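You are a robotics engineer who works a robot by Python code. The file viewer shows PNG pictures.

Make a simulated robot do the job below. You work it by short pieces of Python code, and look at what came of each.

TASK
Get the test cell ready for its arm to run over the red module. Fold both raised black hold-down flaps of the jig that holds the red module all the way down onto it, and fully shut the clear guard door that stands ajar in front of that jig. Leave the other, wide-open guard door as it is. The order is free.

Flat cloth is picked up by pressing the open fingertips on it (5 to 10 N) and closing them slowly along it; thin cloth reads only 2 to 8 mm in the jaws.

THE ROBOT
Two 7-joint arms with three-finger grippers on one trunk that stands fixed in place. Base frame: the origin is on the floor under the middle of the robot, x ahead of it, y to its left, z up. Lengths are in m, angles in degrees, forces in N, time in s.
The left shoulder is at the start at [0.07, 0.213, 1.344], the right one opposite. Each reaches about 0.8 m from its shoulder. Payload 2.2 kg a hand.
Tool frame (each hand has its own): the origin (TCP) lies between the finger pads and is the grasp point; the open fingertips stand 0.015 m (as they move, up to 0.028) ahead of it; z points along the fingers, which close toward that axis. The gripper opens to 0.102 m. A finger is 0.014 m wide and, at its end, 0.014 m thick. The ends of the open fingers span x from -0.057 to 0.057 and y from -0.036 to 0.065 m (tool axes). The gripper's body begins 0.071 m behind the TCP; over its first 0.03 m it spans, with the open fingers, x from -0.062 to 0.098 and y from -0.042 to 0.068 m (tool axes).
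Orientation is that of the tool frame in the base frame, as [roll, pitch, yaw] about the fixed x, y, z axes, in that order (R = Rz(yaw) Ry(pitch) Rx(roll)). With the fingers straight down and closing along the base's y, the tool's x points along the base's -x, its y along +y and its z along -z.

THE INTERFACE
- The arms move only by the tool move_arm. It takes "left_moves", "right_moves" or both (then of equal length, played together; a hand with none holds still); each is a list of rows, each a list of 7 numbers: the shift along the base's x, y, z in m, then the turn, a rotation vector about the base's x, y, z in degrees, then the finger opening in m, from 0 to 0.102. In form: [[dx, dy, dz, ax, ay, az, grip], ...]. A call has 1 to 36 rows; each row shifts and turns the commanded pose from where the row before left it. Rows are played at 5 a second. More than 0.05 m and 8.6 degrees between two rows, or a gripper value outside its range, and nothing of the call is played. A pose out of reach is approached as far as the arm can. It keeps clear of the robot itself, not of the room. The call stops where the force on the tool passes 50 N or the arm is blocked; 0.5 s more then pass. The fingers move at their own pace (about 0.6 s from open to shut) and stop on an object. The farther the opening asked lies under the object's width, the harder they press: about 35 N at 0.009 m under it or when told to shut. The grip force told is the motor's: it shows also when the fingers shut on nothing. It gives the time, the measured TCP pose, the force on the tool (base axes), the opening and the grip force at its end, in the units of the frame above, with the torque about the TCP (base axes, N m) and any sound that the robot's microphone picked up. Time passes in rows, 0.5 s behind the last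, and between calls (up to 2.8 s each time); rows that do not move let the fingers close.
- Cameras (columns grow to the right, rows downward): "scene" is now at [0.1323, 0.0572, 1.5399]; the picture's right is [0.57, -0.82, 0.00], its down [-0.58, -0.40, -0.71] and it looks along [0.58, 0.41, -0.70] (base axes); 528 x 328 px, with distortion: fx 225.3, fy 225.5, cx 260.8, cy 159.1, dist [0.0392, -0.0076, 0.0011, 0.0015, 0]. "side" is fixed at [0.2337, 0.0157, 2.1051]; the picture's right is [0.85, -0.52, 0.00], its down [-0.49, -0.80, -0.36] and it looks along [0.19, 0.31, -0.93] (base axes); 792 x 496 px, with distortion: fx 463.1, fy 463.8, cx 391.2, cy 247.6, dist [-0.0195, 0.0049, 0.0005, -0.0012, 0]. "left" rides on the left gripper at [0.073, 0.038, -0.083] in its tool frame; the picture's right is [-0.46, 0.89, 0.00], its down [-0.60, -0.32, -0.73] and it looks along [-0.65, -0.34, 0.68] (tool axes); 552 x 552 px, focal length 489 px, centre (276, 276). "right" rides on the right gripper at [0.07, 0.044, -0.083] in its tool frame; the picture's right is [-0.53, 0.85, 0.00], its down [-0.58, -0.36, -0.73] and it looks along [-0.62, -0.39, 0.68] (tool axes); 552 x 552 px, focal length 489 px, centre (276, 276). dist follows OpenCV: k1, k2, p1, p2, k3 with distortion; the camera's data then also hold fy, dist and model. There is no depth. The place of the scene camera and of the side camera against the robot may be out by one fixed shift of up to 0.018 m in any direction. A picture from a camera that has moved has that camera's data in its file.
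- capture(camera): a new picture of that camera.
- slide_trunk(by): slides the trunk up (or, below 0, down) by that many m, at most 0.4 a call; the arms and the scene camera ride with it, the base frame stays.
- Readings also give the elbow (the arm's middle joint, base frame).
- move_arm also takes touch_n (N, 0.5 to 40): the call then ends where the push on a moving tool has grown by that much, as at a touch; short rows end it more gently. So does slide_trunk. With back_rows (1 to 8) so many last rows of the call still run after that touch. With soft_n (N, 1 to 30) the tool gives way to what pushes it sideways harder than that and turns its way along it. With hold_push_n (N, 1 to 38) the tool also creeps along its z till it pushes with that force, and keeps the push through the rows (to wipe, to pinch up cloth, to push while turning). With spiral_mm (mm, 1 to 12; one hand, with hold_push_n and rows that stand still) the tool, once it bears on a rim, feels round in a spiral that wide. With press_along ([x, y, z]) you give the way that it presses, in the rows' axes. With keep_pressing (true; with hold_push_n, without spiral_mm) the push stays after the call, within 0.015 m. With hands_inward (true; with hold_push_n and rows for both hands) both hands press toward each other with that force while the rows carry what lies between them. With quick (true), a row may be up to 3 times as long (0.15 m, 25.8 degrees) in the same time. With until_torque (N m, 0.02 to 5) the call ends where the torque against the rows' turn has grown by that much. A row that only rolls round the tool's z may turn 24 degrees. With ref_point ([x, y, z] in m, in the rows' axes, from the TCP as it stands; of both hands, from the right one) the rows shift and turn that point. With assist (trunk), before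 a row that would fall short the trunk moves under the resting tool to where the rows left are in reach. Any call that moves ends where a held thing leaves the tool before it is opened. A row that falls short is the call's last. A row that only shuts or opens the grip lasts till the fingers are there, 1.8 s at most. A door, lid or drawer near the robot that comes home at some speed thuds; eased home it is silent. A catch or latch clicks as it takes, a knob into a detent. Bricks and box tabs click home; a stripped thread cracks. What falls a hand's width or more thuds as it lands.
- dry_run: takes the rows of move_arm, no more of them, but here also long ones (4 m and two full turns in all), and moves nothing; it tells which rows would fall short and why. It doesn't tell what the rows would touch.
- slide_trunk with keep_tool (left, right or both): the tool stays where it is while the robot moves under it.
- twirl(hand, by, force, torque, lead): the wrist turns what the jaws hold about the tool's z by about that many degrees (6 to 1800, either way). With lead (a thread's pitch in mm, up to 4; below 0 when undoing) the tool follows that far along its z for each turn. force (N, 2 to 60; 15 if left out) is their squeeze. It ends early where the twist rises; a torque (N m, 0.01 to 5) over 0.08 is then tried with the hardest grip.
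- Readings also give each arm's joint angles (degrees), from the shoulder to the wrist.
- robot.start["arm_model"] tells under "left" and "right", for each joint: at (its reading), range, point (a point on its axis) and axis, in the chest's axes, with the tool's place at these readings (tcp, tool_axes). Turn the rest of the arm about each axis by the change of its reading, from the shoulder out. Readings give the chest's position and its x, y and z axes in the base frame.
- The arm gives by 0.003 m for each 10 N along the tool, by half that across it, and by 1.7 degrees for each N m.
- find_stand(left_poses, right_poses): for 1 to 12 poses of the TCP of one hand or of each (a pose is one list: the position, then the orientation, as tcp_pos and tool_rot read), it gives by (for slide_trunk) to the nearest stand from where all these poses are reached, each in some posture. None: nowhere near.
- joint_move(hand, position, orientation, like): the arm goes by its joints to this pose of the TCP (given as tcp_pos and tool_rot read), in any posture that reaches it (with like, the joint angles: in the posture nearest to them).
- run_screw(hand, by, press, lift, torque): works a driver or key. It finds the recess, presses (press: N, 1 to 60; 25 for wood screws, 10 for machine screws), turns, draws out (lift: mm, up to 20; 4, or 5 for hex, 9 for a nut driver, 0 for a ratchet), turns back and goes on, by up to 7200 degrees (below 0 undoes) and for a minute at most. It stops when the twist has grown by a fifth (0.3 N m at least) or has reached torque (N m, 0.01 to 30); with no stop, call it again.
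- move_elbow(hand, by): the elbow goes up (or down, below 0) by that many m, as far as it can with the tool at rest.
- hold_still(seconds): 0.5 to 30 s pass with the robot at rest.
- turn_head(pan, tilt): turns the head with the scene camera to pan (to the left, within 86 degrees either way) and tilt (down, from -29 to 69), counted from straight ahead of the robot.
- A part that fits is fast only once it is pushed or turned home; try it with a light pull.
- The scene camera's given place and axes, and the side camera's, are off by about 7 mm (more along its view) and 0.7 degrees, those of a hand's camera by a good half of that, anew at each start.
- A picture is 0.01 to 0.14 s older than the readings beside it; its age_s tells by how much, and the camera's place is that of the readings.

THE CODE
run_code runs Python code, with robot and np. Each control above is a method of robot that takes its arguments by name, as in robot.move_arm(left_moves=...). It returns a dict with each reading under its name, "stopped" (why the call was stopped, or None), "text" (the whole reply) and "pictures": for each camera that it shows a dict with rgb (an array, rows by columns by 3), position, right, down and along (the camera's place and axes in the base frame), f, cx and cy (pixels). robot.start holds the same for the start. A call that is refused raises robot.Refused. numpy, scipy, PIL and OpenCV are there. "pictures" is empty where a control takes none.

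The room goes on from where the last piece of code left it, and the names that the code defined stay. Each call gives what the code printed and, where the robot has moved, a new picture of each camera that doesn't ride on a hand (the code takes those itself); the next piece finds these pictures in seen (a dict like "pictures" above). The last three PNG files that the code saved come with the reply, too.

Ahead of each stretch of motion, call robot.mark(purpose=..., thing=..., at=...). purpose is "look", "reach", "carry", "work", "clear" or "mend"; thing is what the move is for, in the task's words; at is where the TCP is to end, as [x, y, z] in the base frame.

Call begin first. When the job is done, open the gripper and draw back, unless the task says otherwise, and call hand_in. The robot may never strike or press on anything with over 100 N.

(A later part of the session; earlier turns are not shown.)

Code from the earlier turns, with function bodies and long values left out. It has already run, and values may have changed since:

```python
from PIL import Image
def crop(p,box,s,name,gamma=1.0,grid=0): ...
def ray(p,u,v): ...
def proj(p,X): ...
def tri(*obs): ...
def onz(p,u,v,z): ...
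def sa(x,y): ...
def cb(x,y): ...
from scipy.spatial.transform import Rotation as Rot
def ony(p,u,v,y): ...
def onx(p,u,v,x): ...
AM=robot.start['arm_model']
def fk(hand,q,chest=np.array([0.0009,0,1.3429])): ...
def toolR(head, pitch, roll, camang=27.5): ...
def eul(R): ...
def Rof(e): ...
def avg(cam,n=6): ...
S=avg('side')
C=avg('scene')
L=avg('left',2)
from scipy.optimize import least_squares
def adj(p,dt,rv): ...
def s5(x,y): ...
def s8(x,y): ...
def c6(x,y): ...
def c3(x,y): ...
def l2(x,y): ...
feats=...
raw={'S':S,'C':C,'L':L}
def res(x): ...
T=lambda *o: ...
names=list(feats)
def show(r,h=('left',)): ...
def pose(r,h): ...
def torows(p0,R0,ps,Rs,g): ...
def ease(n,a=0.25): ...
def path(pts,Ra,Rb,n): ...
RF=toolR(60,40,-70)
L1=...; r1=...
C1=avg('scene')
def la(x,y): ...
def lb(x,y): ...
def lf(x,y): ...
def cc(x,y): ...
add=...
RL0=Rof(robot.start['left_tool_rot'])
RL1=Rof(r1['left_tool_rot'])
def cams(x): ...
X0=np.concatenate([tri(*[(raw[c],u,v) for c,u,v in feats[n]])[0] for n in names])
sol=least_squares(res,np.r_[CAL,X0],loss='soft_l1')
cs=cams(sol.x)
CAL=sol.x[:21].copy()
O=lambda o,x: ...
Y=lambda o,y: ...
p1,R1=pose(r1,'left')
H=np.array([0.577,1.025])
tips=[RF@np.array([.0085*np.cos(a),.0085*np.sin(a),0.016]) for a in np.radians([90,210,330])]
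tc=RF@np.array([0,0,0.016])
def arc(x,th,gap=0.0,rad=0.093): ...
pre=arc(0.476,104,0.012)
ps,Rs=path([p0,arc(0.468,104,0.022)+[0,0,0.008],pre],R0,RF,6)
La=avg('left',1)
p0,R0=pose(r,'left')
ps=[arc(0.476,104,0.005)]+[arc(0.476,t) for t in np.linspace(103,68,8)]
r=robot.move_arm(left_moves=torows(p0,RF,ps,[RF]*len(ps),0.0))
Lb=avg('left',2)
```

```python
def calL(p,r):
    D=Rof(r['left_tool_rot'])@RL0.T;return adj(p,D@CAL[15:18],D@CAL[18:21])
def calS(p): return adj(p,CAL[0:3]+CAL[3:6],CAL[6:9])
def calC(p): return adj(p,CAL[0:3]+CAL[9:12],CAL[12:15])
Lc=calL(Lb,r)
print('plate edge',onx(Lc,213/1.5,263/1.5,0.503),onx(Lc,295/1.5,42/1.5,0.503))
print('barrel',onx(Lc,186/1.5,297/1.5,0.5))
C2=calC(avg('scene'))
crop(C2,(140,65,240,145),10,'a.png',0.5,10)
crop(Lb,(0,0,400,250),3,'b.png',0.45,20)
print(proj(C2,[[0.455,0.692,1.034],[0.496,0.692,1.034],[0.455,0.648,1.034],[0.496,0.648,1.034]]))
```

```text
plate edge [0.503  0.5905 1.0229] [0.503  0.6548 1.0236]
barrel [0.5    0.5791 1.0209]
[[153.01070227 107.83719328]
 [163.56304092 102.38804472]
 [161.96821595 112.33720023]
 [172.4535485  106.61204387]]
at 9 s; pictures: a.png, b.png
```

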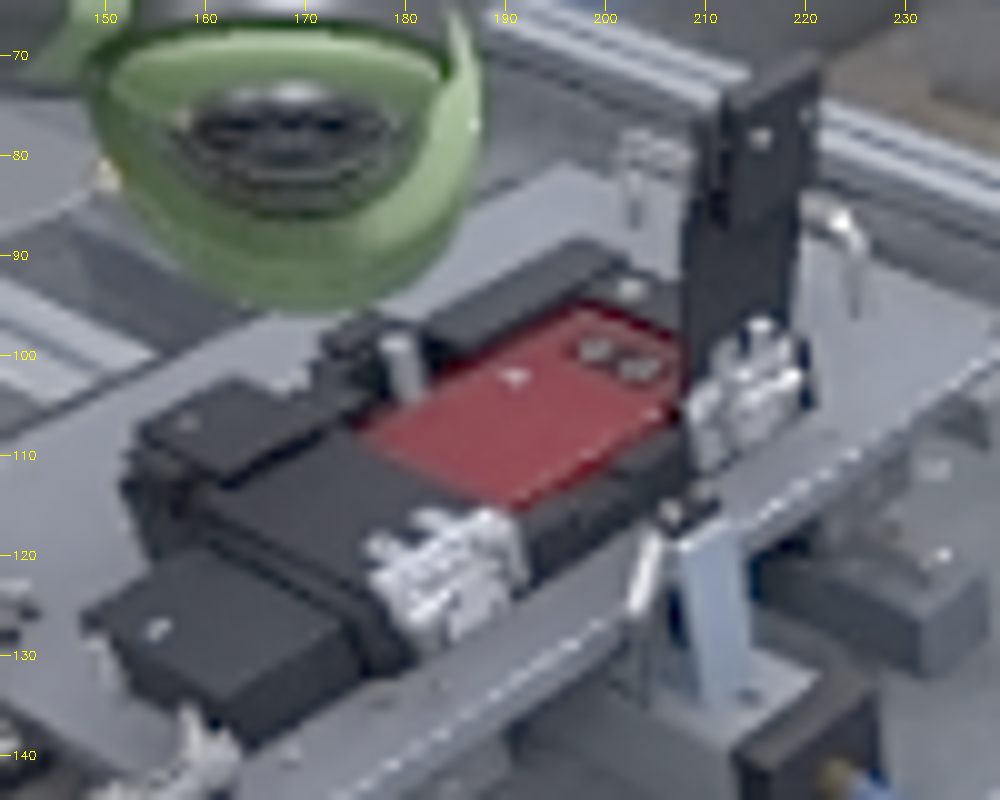

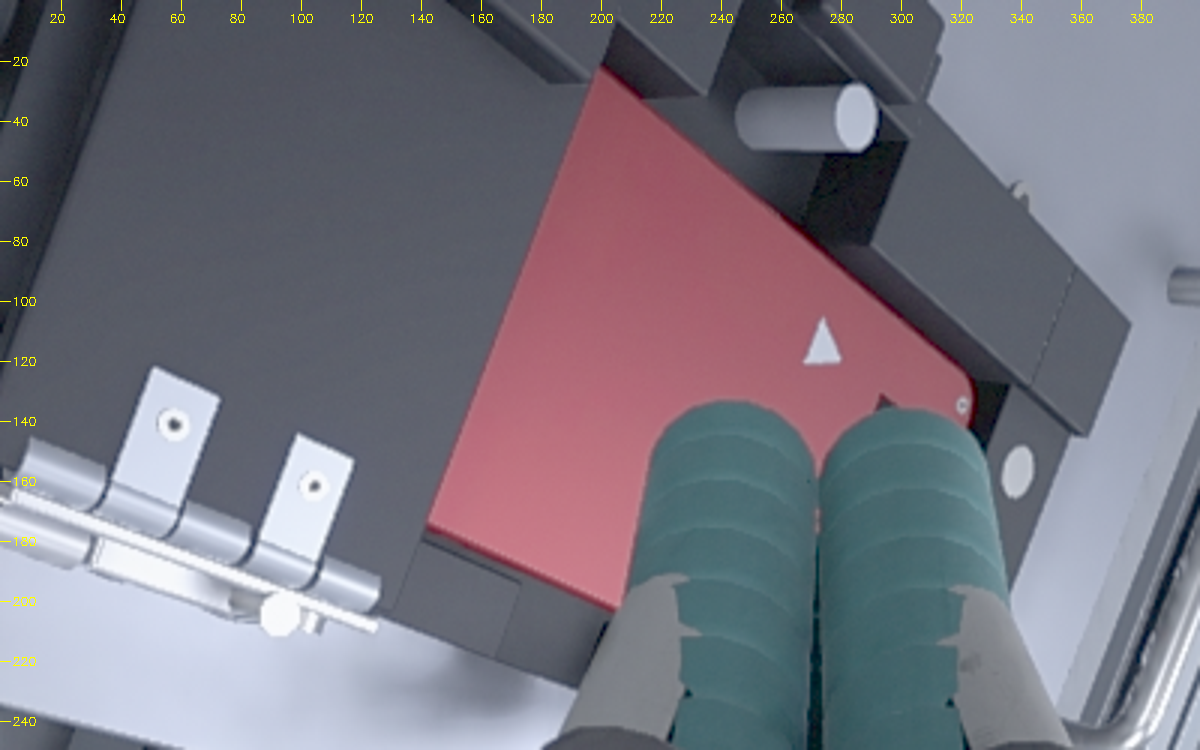

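```python
p0,R0=pose(r,'left')
pre=arc(0.610,104,0.010)
ps,Rs=path([p0,[0.505,0.535,1.124],[0.555,0.508,1.12],pre],RF,RF,9)
ps2=[arc(0.610,104,0.004)]+[arc(0.610,t) for t in np.linspace(103,68,8)]
d=robot.dry_run(left_moves=torows(p0,RF,ps+ps2,[RF]*(len(ps)+len(ps2)),0.0))['text'];print(d)
if d.startswith('every'):
    robot.mark(purpose='reach',thing='far black hold-down flap',at=pre.round(4).tolist())
    r=robot.move_arm(left_moves=torows(p0,RF,ps,Rs,0.0));show(r)
    La=avg('left',1);crop(La,(0,0,552,552),1.5,'a.png',0.55,50)
    if r['stopped'] is None:
        p0,R0=pose(r,'left')
        robot.mark(purpose='work',thing='far black hold-down flap',at=ps2[-1].round(4).tolist())
        r=robot.move_arm(left_moves=torows(p0,RF,ps2,[RF]*len(ps2),0.0));show(r)
        Lb=avg('left',2);C3=calC(avg('scene'))
        crop(Lb,(0,0,400,250),3,'b.png',0.45,20);crop(C3,(140,65,240,145),10,'c.png',0.5,10)
```

```text
every row is in reach
t 11.1 stopped None
   left_tcp_pos [0.6038, 0.5112, 1.1202]
   left_tool_rot [130.3, 5.6, 154.6]
   left_contact_force [-0.3, -0.1, -0.3]
   left_ft_torque [0.03, -0.03, 0.0]
   left_width 0.0
   left_gripper_force 34.9
   left_joint angles [-51.3, 138.5, 24.0, 81.0, -109.4, 60.0, -160.3]
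   left_elbow [0.2669, 0.4044, 1.3672]
   left joints allow a turn about the tool's z of [10.0, -340.0]
   trunk travel left (down, up) [-0.781, 0.159]
   chest position [-0.0014, 0.0005, 1.2433]
   head pan, tilt [34.8, 44.6]
t 13.3 stopped None
   left_tcp_pos [0.6052, 0.5846, 1.1264]
   left_tool_rot [130.3, 5.6, 154.7]
   left_contact_force [-0.1, 0.8, 0.3]
   left_ft_torque [-0.02, 0.01, 0.02]
   left_width 0.0
   left_gripper_force 34.9
   left_joint angles [-52.7, 134.2, 22.4, 69.8, -106.1, 53.0, -172.5]
   left_elbow [0.2587, 0.4209, 1.354]
   left joints allow a turn about the tool's z of [0.0, -350.0]
   trunk travel left (down, up) [-0.781, 0.159]
   chest position [-0.0012, 0.0008, 1.2433]
   head pan, tilt [34.8, 44.6]
   heard click
at 13 s; pictures: scene, side, a.png, b.png, c.png
```

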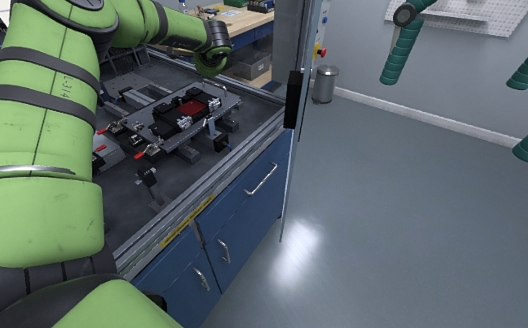

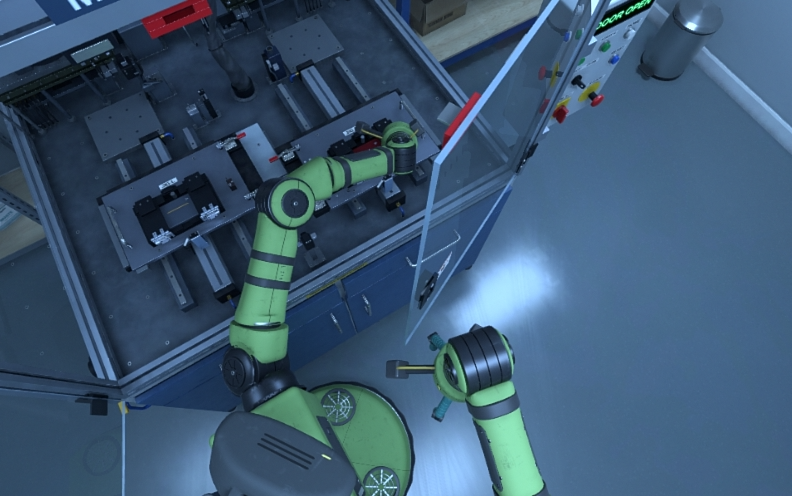

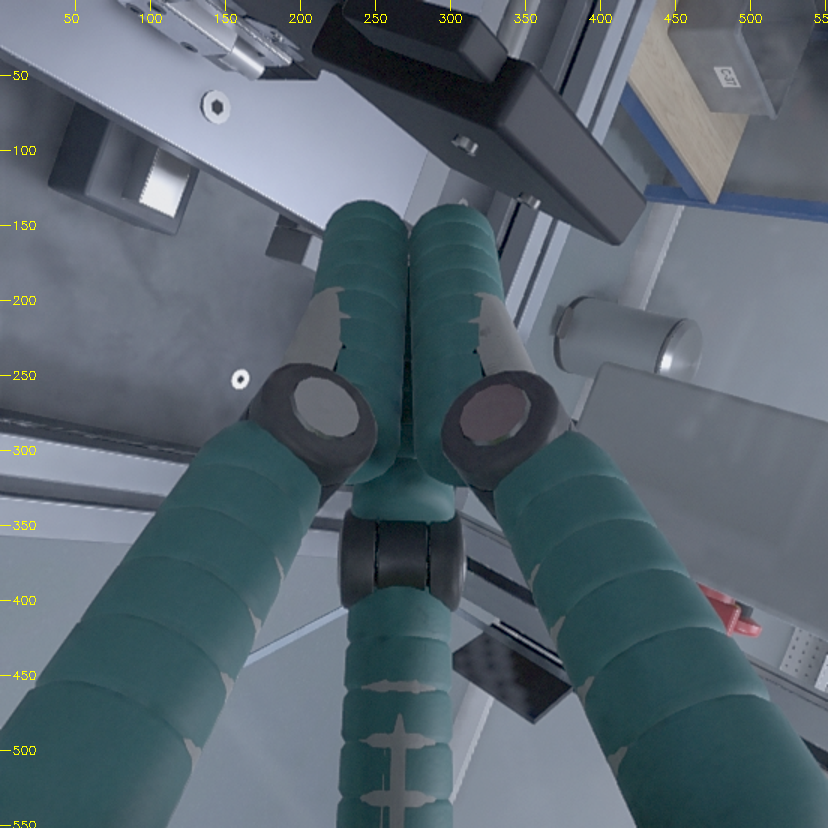

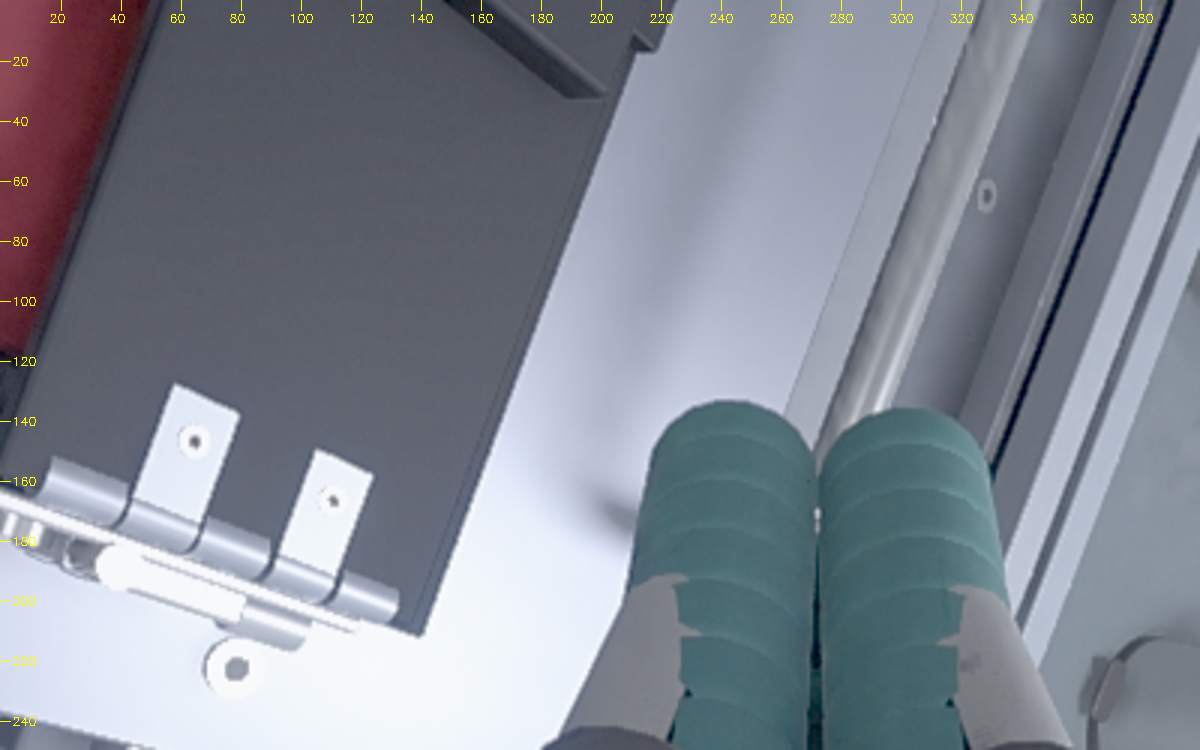

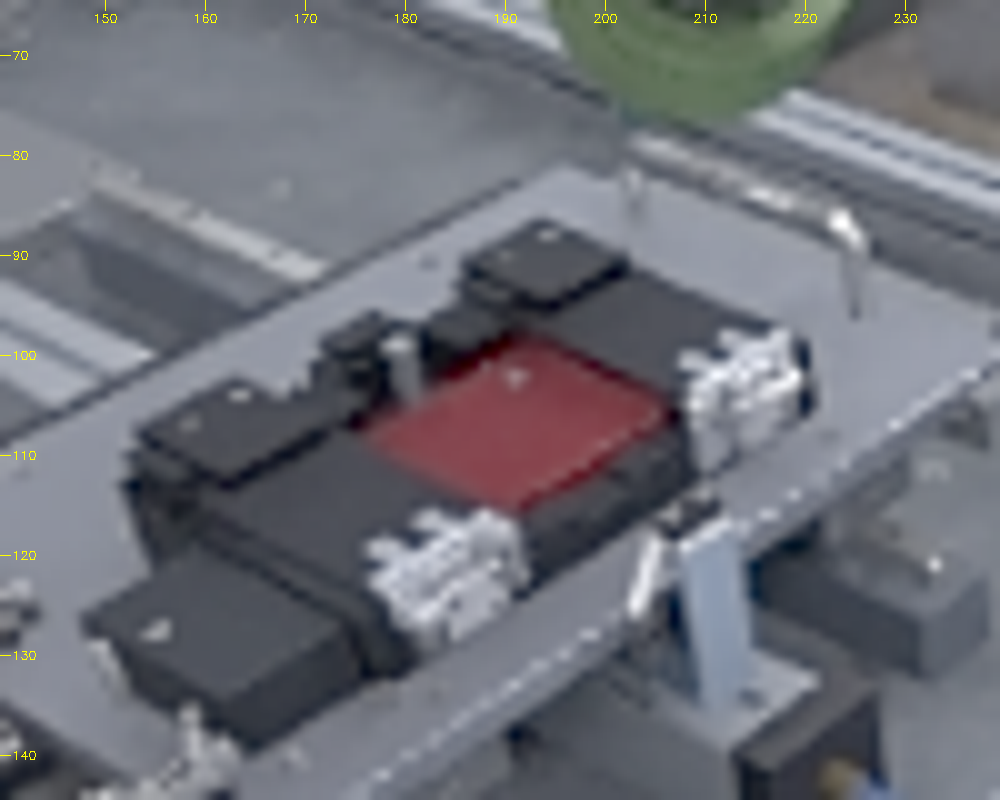

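```python
Lc=calL(Lb,r)
print('plate edge',onx(Lc,415/3,590/3,0.637),onx(Lc,600/3,110/3,0.637))
Sx=calS(avg('side'))
HG=np.array([0.886,0.391]);FE=np.array([0.354,0.144]);u=(FE-HG)/np.linalg.norm(FE-HG);nn=np.array([-u[1],u[0],0])
def ondoor(p,a,b):
    o,d=ray(p,a,b);t=(np.r_[HG,0]-o)@nn/(d@nn);X=o+t*d;return X.round(3),round(float((X[:2]-HG)@u),3)
for q in [(325,497),(268,722),(400,770),(349,131),(35,1100),(966,554)]: print(q,ondoor(cs['L'],q[0]/2,q[1]/2))
for z in (0.92,0.93): print('sill',z,onz(cs['L'],407,0,z),onz(cs['L'],487,275,z))
crop(Sx,(90,150,560,440),3,'a.png',0.7,20)
def ik(hand,q0,p,R):
    lo,hi=np.array(AM[hand]['range']).T;ch=np.array(r['chest position'])
    def f(q):
        pp,RR,_=fk(hand,q,ch);return np.r_[(pp-p)*1000,Rot.from_matrix(RR@R.T).as_rotvec(degrees=True)*3,(q-q0)*0.03]
    s=least_squares(f,np.clip(q0,lo+.1,hi-.1),bounds=(lo,hi));return s.x,np.abs(s.fun[:6]).max(),fk(hand,s.x,ch)[2]
pl,Rl=pose(r,'left');pr,Rr=pose(r,'right')
RLh=toolR(60,90,-85);pLh=np.array([0.19,0.30,1.31])
N=18
psl,Rsl=path([pl,[0.40,0.47,1.20],pLh],Rl,RLh,N)
def door(a,gap=0.0,rad=0.515,z=1.38):
    t=np.radians(a);d=np.array([-np.cos(t),-np.sin(t),0]);m=np.array([np.sin(t),-np.cos(t),0])
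    R=toolR(80+0.8*a,15,-25,32.2)
    return np.r_[HG,z]+rad*d+(0.004+0.024+gap)*m,R
pd,Rd=door(25,0.02)
psr,Rsr=path([pr,pd],Rr,Rd,N)
for h,ps,Rs in(('left',psl,Rsl),('right',psr+[door(a)[0] for a in(20,15,10,5,0,0)],Rsr+[door(a)[1] for a in(20,15,10,5,0,0)])):
    q=np.array(r[h+'_joint angles'])
    for i,(p,R) in enumerate(zip(ps,Rs)):
        q,e,pts=ik(h,q,p,R)
        if i%2:print(h,p.round(3),q.round(),round(e,1),'elbow',pts[3].round(3),'wrist',pts[5].round(3))
rl=torows(pl,Rl,psl,Rsl,0.0);rr=torows(pr,Rr,psr,Rsr,0.0)
print(np.linalg.norm(np.array(rl)[:,:3],axis=1).max(),np.linalg.norm(np.array(rr)[:,3:6],axis=1).max())
print(robot.dry_run(left_moves=rl,right_moves=rr)['text'])
```

```text
plate edge [0.637  0.583  1.0257] [0.637  0.6517 1.0283]
(325, 497) (array([0.385, 0.158, 1.214]), 0.553)
(268, 722) (array([0.383, 0.158, 1.32 ]), 0.554)
(400, 770) (array([0.428, 0.178, 1.32 ]), 0.505)
(349, 131) (array([0.354, 0.144, 0.932]), 0.587)
(35, 1100) (array([0.353, 0.143, 1.434]), 0.588)
(966, 554) (array([0.889, 0.392, 0.933]), -0.003)
sill 0.92 [0.4148 0.4029 0.92  ] [0.9031 0.4001 0.92  ]
sill 0.93 [0.4108 0.4022 0.93  ] [0.8907 0.3995 0.93  ]
left [0.581 0.573 1.134] [ -46.  132.   20.   77. -105.   56. -171.] 0.0 elbow [0.239 0.43  1.37 ] wrist [0.504 0.437 1.278]
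left [0.53  0.547 1.15 ] [ -33.  127.   17.   91. -103.   64. -171.] 0.0 elbow [0.194 0.449 1.387] wrist [0.461 0.422 1.309]
left [0.469 0.513 1.172] [ -17.  122.   13.  103.  -97.   74. -170.] 0.0 elbow [0.143 0.466 1.394] wrist [0.412 0.404 1.347]
left [0.411 0.477 1.195] [  -1.  119.    9.  113.  -89.   85. -169.] 0.0 elbow [0.101 0.477 1.391] wrist [0.365 0.386 1.383]
left [0.355 0.439 1.22 ] [  12.  117.    7.  119.  -79.   94. -166.] 0.0 elbow [0.067 0.48  1.388] wrist [0.321 0.368 1.419]
left [0.301 0.398 1.247] [  23.  118.    7.  124.  -65.  101. -161.] 0.0 elbow [0.039 0.478 1.389] wrist [0.278 0.348 1.453]
left [0.249 0.354 1.275] [  30.  121.   10.  126.  -49.  106. -156.] 0.0 elbow [0.012 0.469 1.398] wrist [0.237 0.327 1.486]
left [0.208 0.317 1.299] [  34.  125.   14.  126.  -36.  108. -151.] 0.0 elbow [-0.01   0.456  1.408] wrist [0.204 0.309 1.512]
left [0.19 0.3  1.31] [  36.  127.   15.  126.  -29.  108. -149.] 0.0 elbow [-0.02   0.449  1.413] wrist [0.19  0.3   1.524]
right [0.354 0.014 1.36 ] [ 137.   11.  -87.   78.  137. -106.   77.] 0.0 elbow [ 0.274 -0.243  1.464] wrist [0.358 0.    1.573]
right [0.364 0.027 1.362] [ 134.   13.  -86.   76.  138. -101.   78.] 0.0 elbow [ 0.283 -0.251  1.454] wrist [ 0.379 -0.015  1.571]
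right [0.376 0.044 1.365] [131.  15. -85.  75. 140. -94.  79.] 0.0 elbow [ 0.294 -0.261  1.44 ] wrist [ 0.401 -0.033  1.563]
right [0.388 0.061 1.368] [127.  17. -83.  76. 142. -87.  80.] 0.0 elbow [ 0.305 -0.271  1.423] wrist [ 0.422 -0.049  1.548]
right [0.4   0.077 1.371] [122.  19. -82.  77. 144. -79.  81.] 0.0 elbow [ 0.316 -0.282  1.404] wrist [ 0.439 -0.063  1.528]
right [0.413 0.094 1.374] [118.  20. -80.  79. 145. -70.  81.] 0.0 elbow [ 0.326 -0.29   1.383] wrist [ 0.454 -0.072  1.502]
right [0.425 0.11  1.377] [112.  21. -78.  81. 147. -61.  81.] 0.0 elbow [ 0.336 -0.296  1.36 ] wrist [ 0.466 -0.076  1.473]
right [0.435 0.124 1.379] [108.  22. -76.  83. 148. -53.  80.] 0.0 elbow [ 0.343 -0.298  1.339] wrist [ 0.473 -0.075  1.448]
right [0.44 0.13 1.38] [106.  22. -76.  84. 148. -49.  80.] 0.0 elbow [ 0.347 -0.298  1.328] wrist [ 0.475 -0.073  1.435]
right [0.396 0.231 1.38 ] [118.  11. -87.  90. 143. -25.  96.] 0.0 elbow [ 0.335 -0.242  1.385] wrist [0.403 0.025 1.435]
right [0.375 0.318 1.38 ] [132.  -5. -99.  83. 146. -10. 110.] 0.0 elbow [ 0.293 -0.16   1.44 ] wrist [0.354 0.113 1.435]
right [0.371 0.363 1.38 ] [ 138.  -14. -104.   75.  149.   -7.  116.] 0.0 elbow [ 0.265 -0.111  1.45 ] wrist [0.335 0.16  1.435]
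0.036660950966624 5.277265928790277
every row is in reach
at 13 s; pictures: scene, side, a.png
```

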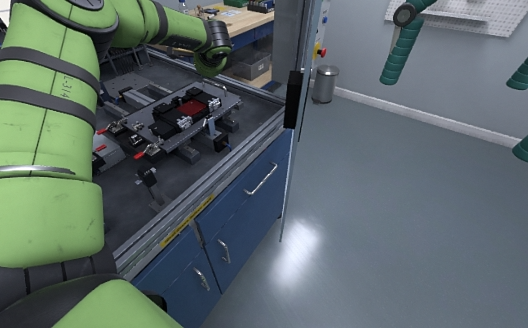

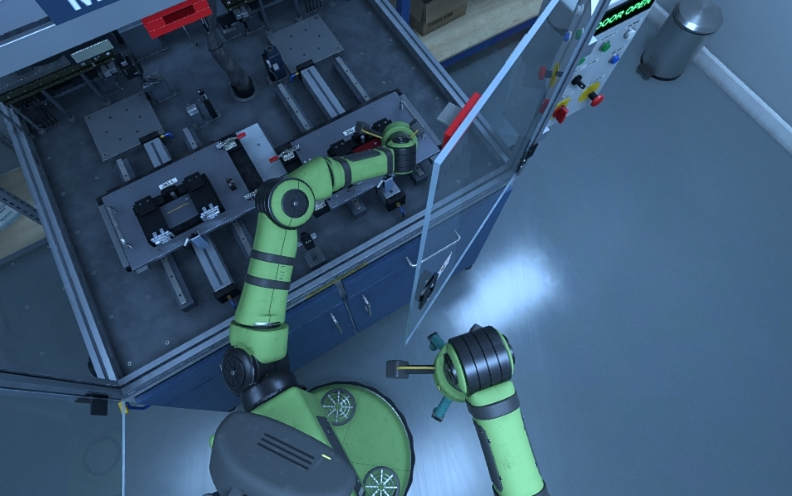

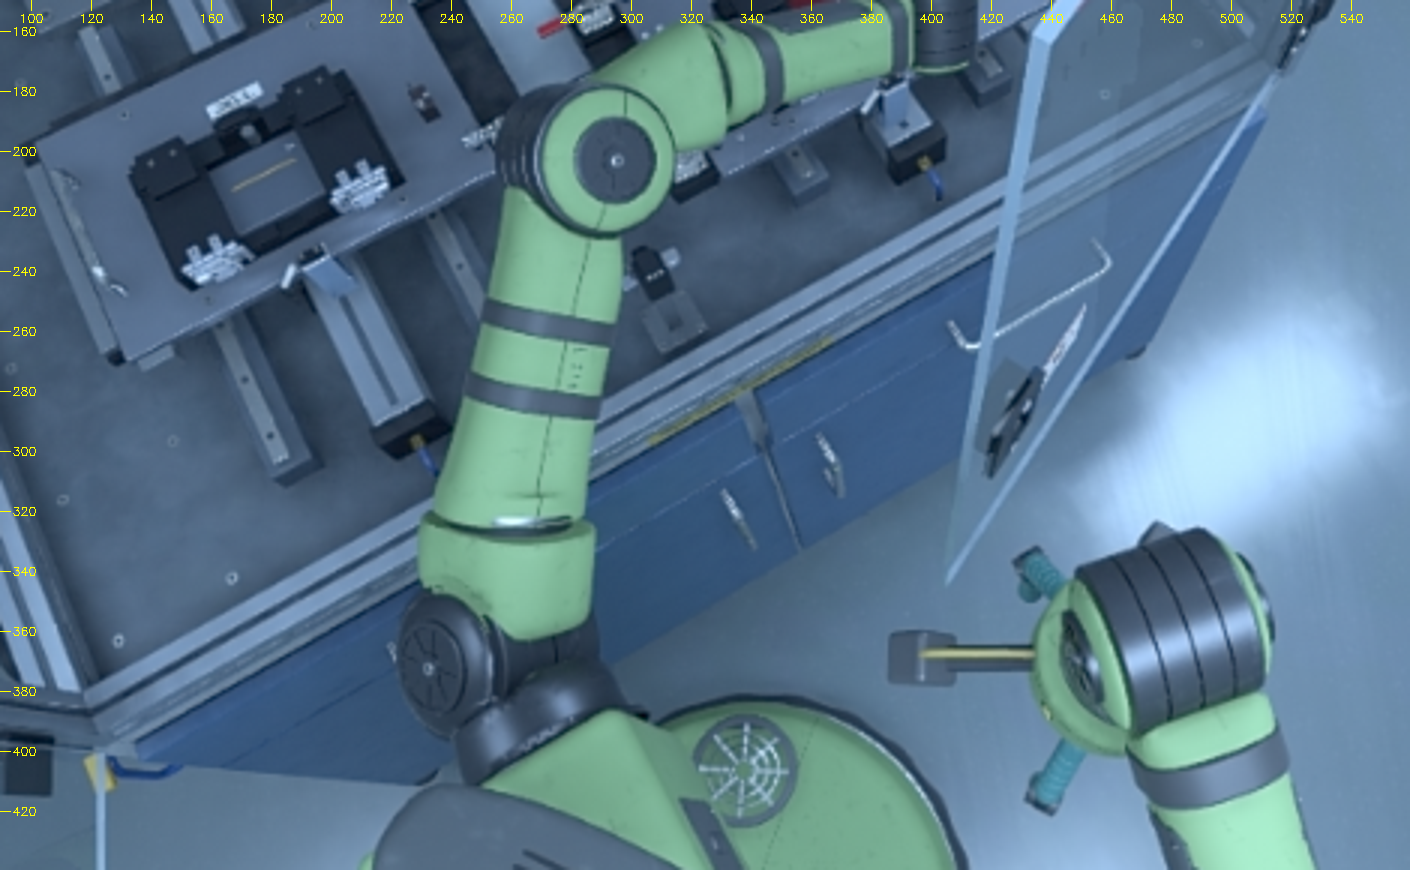

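```python
a=np.asarray(avg('left',8)['rgb']).mean(2)
sub=a[0:225,100:235]
lo,hi=np.percentile(sub[:,0:40],[3,60]);print(lo,hi)
im=np.clip((sub-(lo-4))/(hi-lo+14),0,1)*255
Image.fromarray(im.astype(np.uint8)).resize((135*5,225*5),Image.BICUBIC).save('a.png')
def door(a,gap=0.0,rad=0.515,z=1.375):
    t=np.radians(a);d=np.array([-np.cos(t),-np.sin(t),0]);m=np.array([np.sin(t),-np.cos(t),0])
    R=toolR(88+0.6*a,22,-25,32.2)
    return np.r_[HG,z]+rad*d+(0.004+0.024+gap)*m,R
pd,Rd=door(25,0.02)
psr,Rsr=path([pr,pd],Rr,Rd,N)
m=np.array([np.sin(.436),-np.cos(.436),0])
for p,R in zip(psr,Rsr):
    print([round(float((p+R@np.array(c)-np.r_[HG,0])@m),3) for c in([0,0,0.022],[.07,.044,-.07],[.095,.06,-.08],[0,.065,.02])])
rr=torows(pr,Rr,psr,Rsr,0.0)
print(robot.dry_run(left_moves=rl,right_moves=rr)['text'])
```

```text
21.166666666666668 33.416666666666664
[0.119, 0.051, 0.026, 0.06]
[0.116, 0.051, 0.027, 0.057]
[0.111, 0.051, 0.027, 0.053]
[0.105, 0.052, 0.029, 0.049]
[0.098, 0.053, 0.031, 0.044]
[0.092, 0.054, 0.033, 0.04]
[0.085, 0.056, 0.036, 0.036]
[0.079, 0.058, 0.039, 0.032]
[0.072, 0.06, 0.043, 0.029]
[0.066, 0.062, 0.047, 0.026]
[0.06, 0.065, 0.051, 0.024]
[0.054, 0.067, 0.055, 0.022]
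[0.048, 0.069, 0.059, 0.021]
[0.042, 0.072, 0.064, 0.019]
[0.036, 0.074, 0.068, 0.018]
[0.032, 0.075, 0.071, 0.018]
[0.03, 0.076, 0.073, 0.017]
[0.028, 0.077, 0.074, 0.017]
every row is in reach
at 13 s; pictures: scene, side, a.png
```

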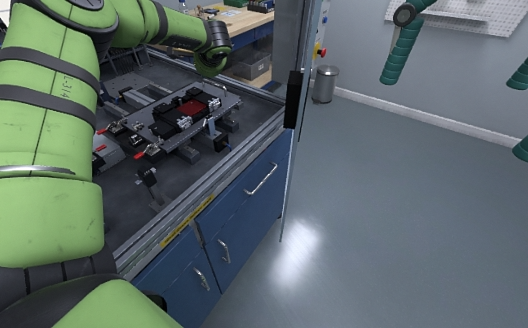

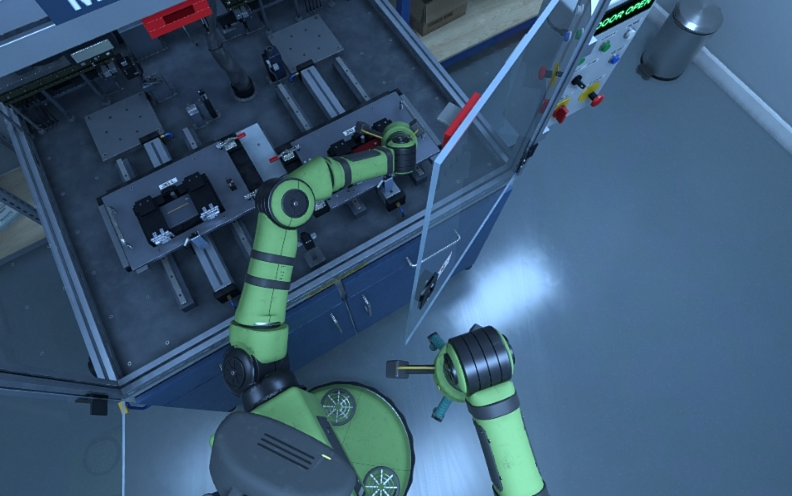

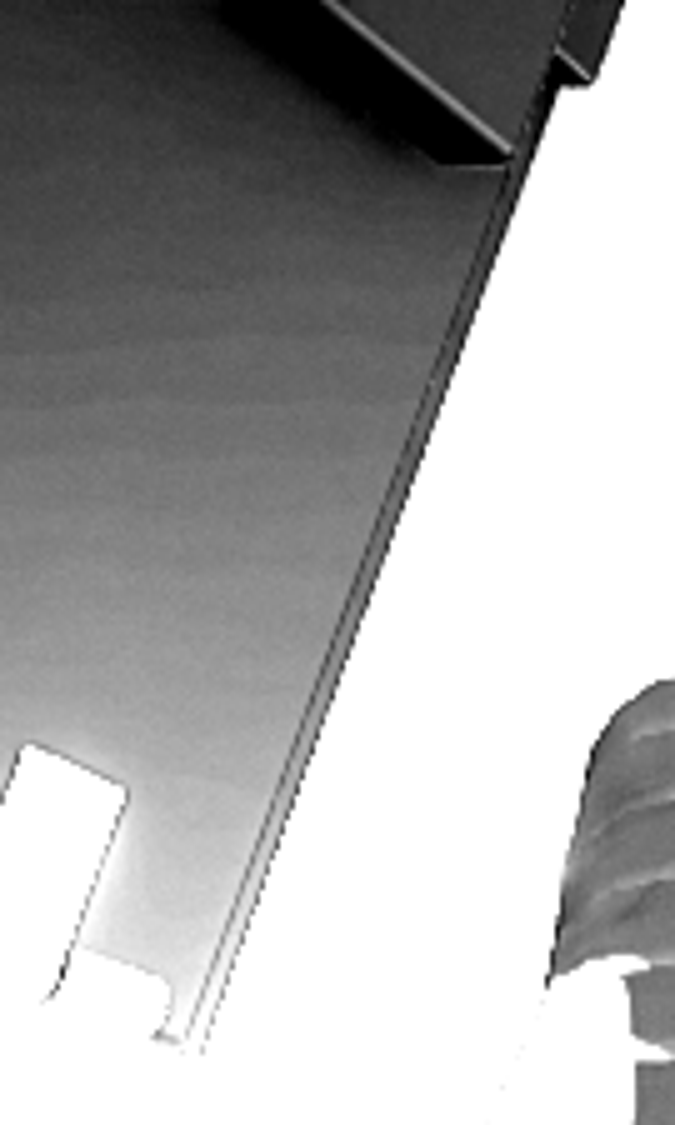

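```python
pLh=np.array([0.18,0.30,1.31])
psl,Rsl=path([pl,[0.40,0.47,1.20],pLh],Rl,RLh,N)
rl=torows(pl,Rl,psl,Rsl,[0.0]*4+[0.1]*(N-4))
d=robot.dry_run(left_moves=rl,right_moves=rr)['text'];print(d)
if d.startswith('every'):
    robot.mark(purpose='reach',thing='ajar clear guard door (left hand draws out of its way)',at=pd.round(4).tolist())
    r=robot.move_arm(left_moves=rl,right_moves=rr);show(r,('left','right'))
    Sx=calS(avg('side'));crop(Sx,(110,90,450,270),4,'a.png',0.55,20)
    Rp=avg('right',1);crop(Rp,(0,0,552,552),1.5,'b.png',0.7,50)
```

```text
every row is in reach
t 17.4 stopped None
   left_tcp_pos [0.1793, 0.3008, 1.3108]
   left_tool_rot [-179.9, 0.1, 172.7]
   left_contact_force [0.1, 0.8, -0.2]
   left_ft_torque [0.01, 0.02, 0.0]
   left_width 0.0979
   left_gripper_force 0.1
   left_joint angles [37.8, 124.7, 16.8, 126.5, -28.4, 110.8, -145.6]
   left_elbow [-0.017, 0.4557, 1.4032]
   right_tcp_pos [0.4399, 0.1298, 1.3756]
   right_tool_rot [115.8, -30.1, 179.3]
   right_contact_force [0.2, -0.1, -0.1]
   right_ft_torque [0.02, 0.01, 0.07]
   right_width 0.0002
   right_gripper_force 35.1
   right_joint angles [104.8, 17.1, -70.3, 77.3, 140.6, -60.6, 83.4]
   right_elbow [0.3517, -0.2738, 1.3283]
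   left joints allow a turn about the tool's z of [30.0, -340.0]
   right joints allow a turn about the tool's z of [100.0, -270.0]
   trunk travel left (down, up) [-0.781, 0.159]
   chest position [0.0007, -0.0007, 1.2433]
   head pan, tilt [34.8, 44.6]
at 17 s; pictures: scene, side, a.png, b.png
```

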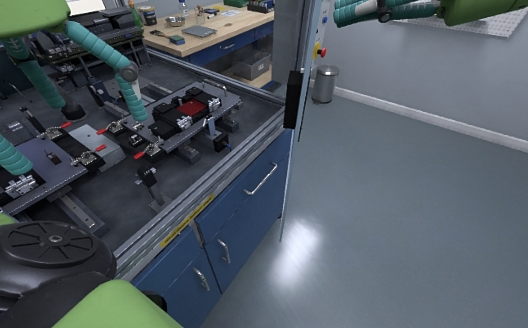

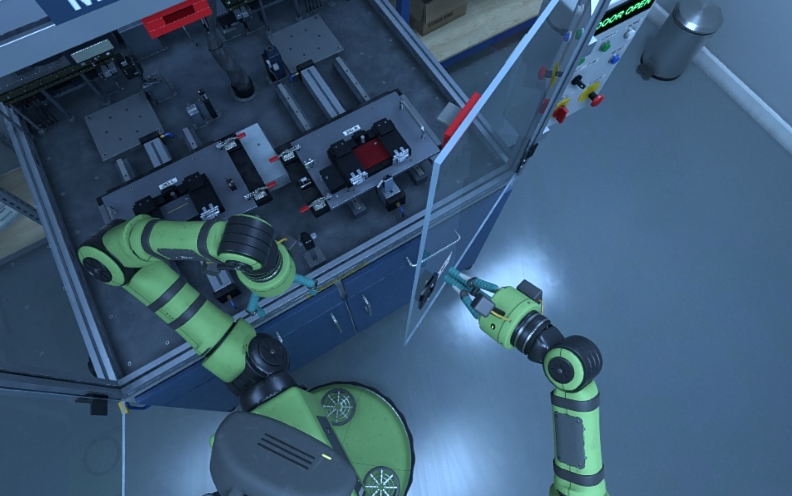

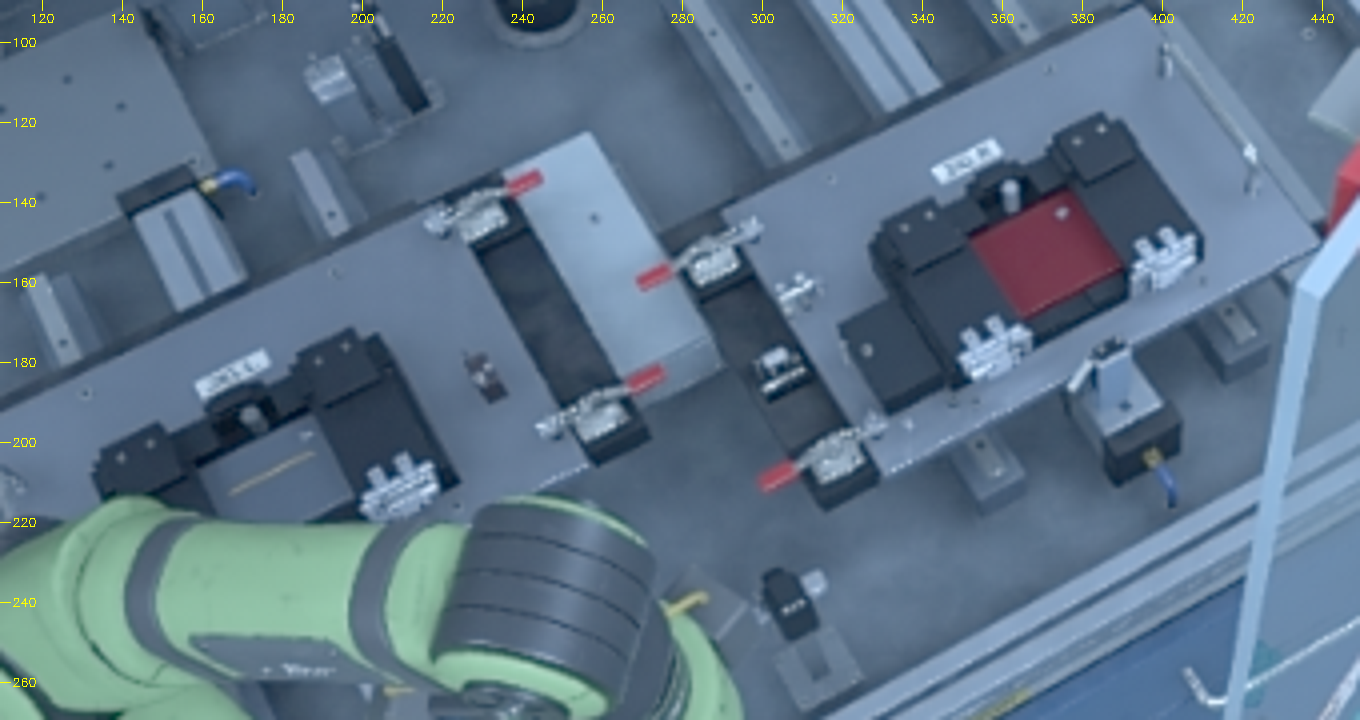

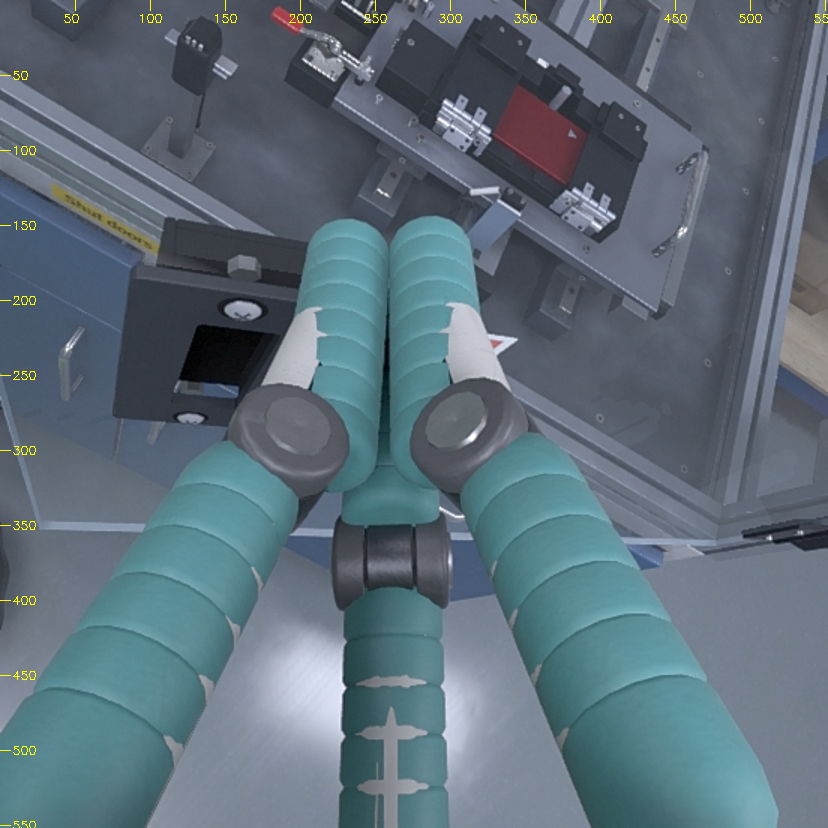

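```python
pr,Rr=pose(r,'right')
angs=25-22*ease(16,0.3)
W=[door(25,0.012),door(25,0.004),door(25,-0.002)]+[door(a,-0.002) for a in angs]
rr=torows(pr,Rr,[w[0] for w in W],[w[1] for w in W],0.0)
last=door(0,-0.02)
d=robot.dry_run(right_moves=rr+torows(*W[-1],[last[0]],[last[1]],0.0))['text'];print(d)
if d.startswith('every'):
    robot.mark(purpose='work',thing='ajar clear guard door',at=door(0)[0].round(4).tolist())
    r=robot.move_arm(right_moves=rr);show(r,('right',));print(r['left_contact_force'])
    Rp=avg('right',1);crop(Rp,(0,0,552,552),1.5,'b.png',0.7,50)
    Sx=calS(avg('side'));crop(Sx,(120,0,680,330),2.5,'a.png',0.7,20)
```

```text
every row is in reach
t 21.5 stopped None
   right_tcp_pos [0.3729, 0.3383, 1.3753]
   right_tool_rot [115.7, -30.3, 166.3]
   right_contact_force [0.4, -0.3, 0.5]
   right_ft_torque [0.02, 0.0, -0.02]
   right_width 0.0002
   right_gripper_force 34.8
   right_joint angles [120.9, -10.6, -84.8, 69.6, 129.6, -31.8, 111.8]
   right_elbow [0.3189, -0.1285, 1.3955]
   right joints allow a turn about the tool's z of [80.0, -290.0]
   trunk travel left (down, up) [-0.781, 0.159]
   chest position [0.0005, -0.0006, 1.2433]
   head pan, tilt [34.8, 44.6]
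[0.5, 0.0, 0.9]
at 22 s; pictures: scene, side, b.png, a.png
```

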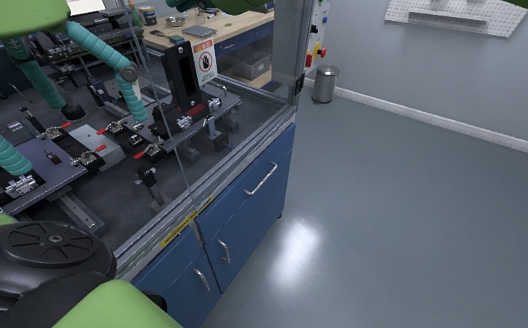

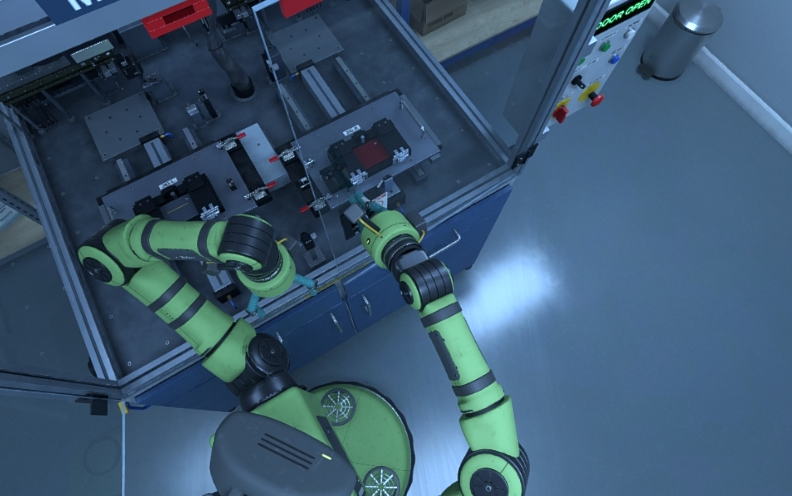

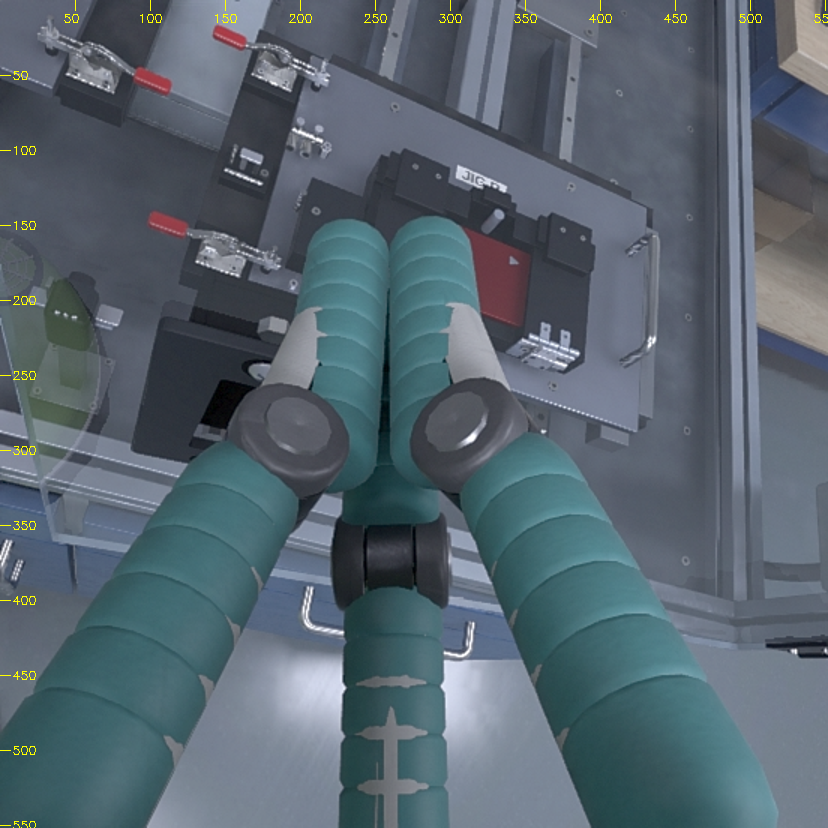

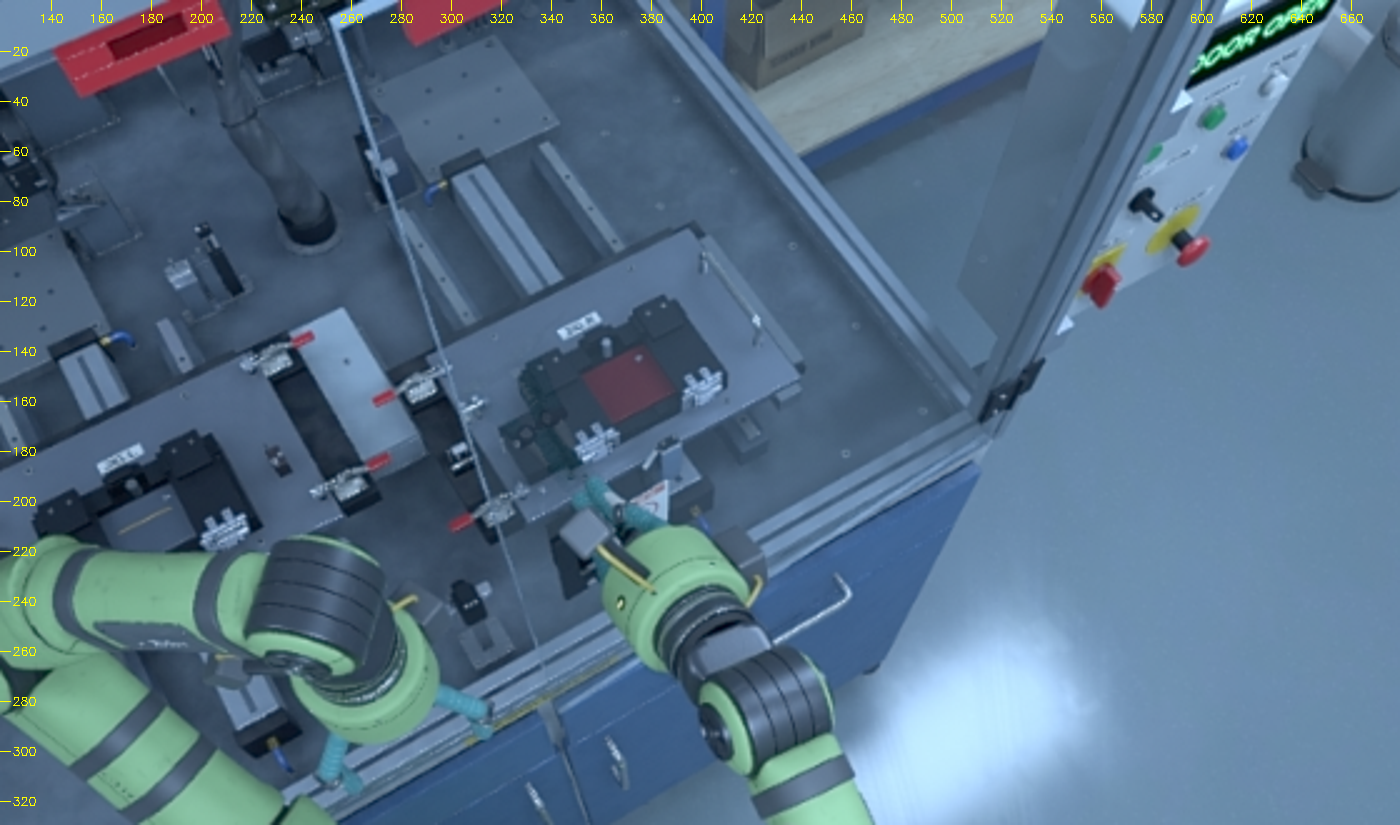

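```python
robot.mark(purpose='work',thing='ajar clear guard door',at=[0.372,0.372,1.375])
r=robot.move_arm(right_moves=[[-0.0001,0.004,0,0,0,0,0.0]]*5+[[0,0.0025,0,0,0,0,0.0]]*14,touch_n=12);show(r,('right',))
Rp=avg('right',1);crop(Rp,(0,0,552,552),1.5,'b.png',0.7,50)
Sx=calS(avg('side'));crop(Sx,(120,0,680,330),2.5,'a.png',0.7,20)
```

```text
t 24.7 stopped stopped in row 13 (right hand): the force on the tool changed by as much as was asked; the commanded pose now lies on the row's line, as far along as the tool got
   right_tcp_pos [0.3726, 0.3662, 1.3751]
   right_tool_rot [116.1, -30.3, 166.1]
   right_contact_force [-1.1, -4.9, -1.7]
   right_ft_torque [-0.01, -0.03, -0.05]
   right_width 0.0002
   right_gripper_force 34.8
   right_joint angles [120.0, -18.1, -82.9, 59.2, 129.2, -35.1, 109.1]
   right_elbow [0.3099, -0.0941, 1.3868]
   right joints allow a turn about the tool's z of [70.0, -290.0]
   trunk travel left (down, up) [-0.782, 0.158]
   chest position [0.0, -0.0019, 1.2441]
   head pan, tilt [34.8, 44.6]
   heard click, click
   stopped in row 13 (right hand) the force on the tool changed by as much as was asked; the commanded pose now lies on the row's line, as far along as the tool got
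at 25 s; pictures: scene, side, b.png, a.png
```

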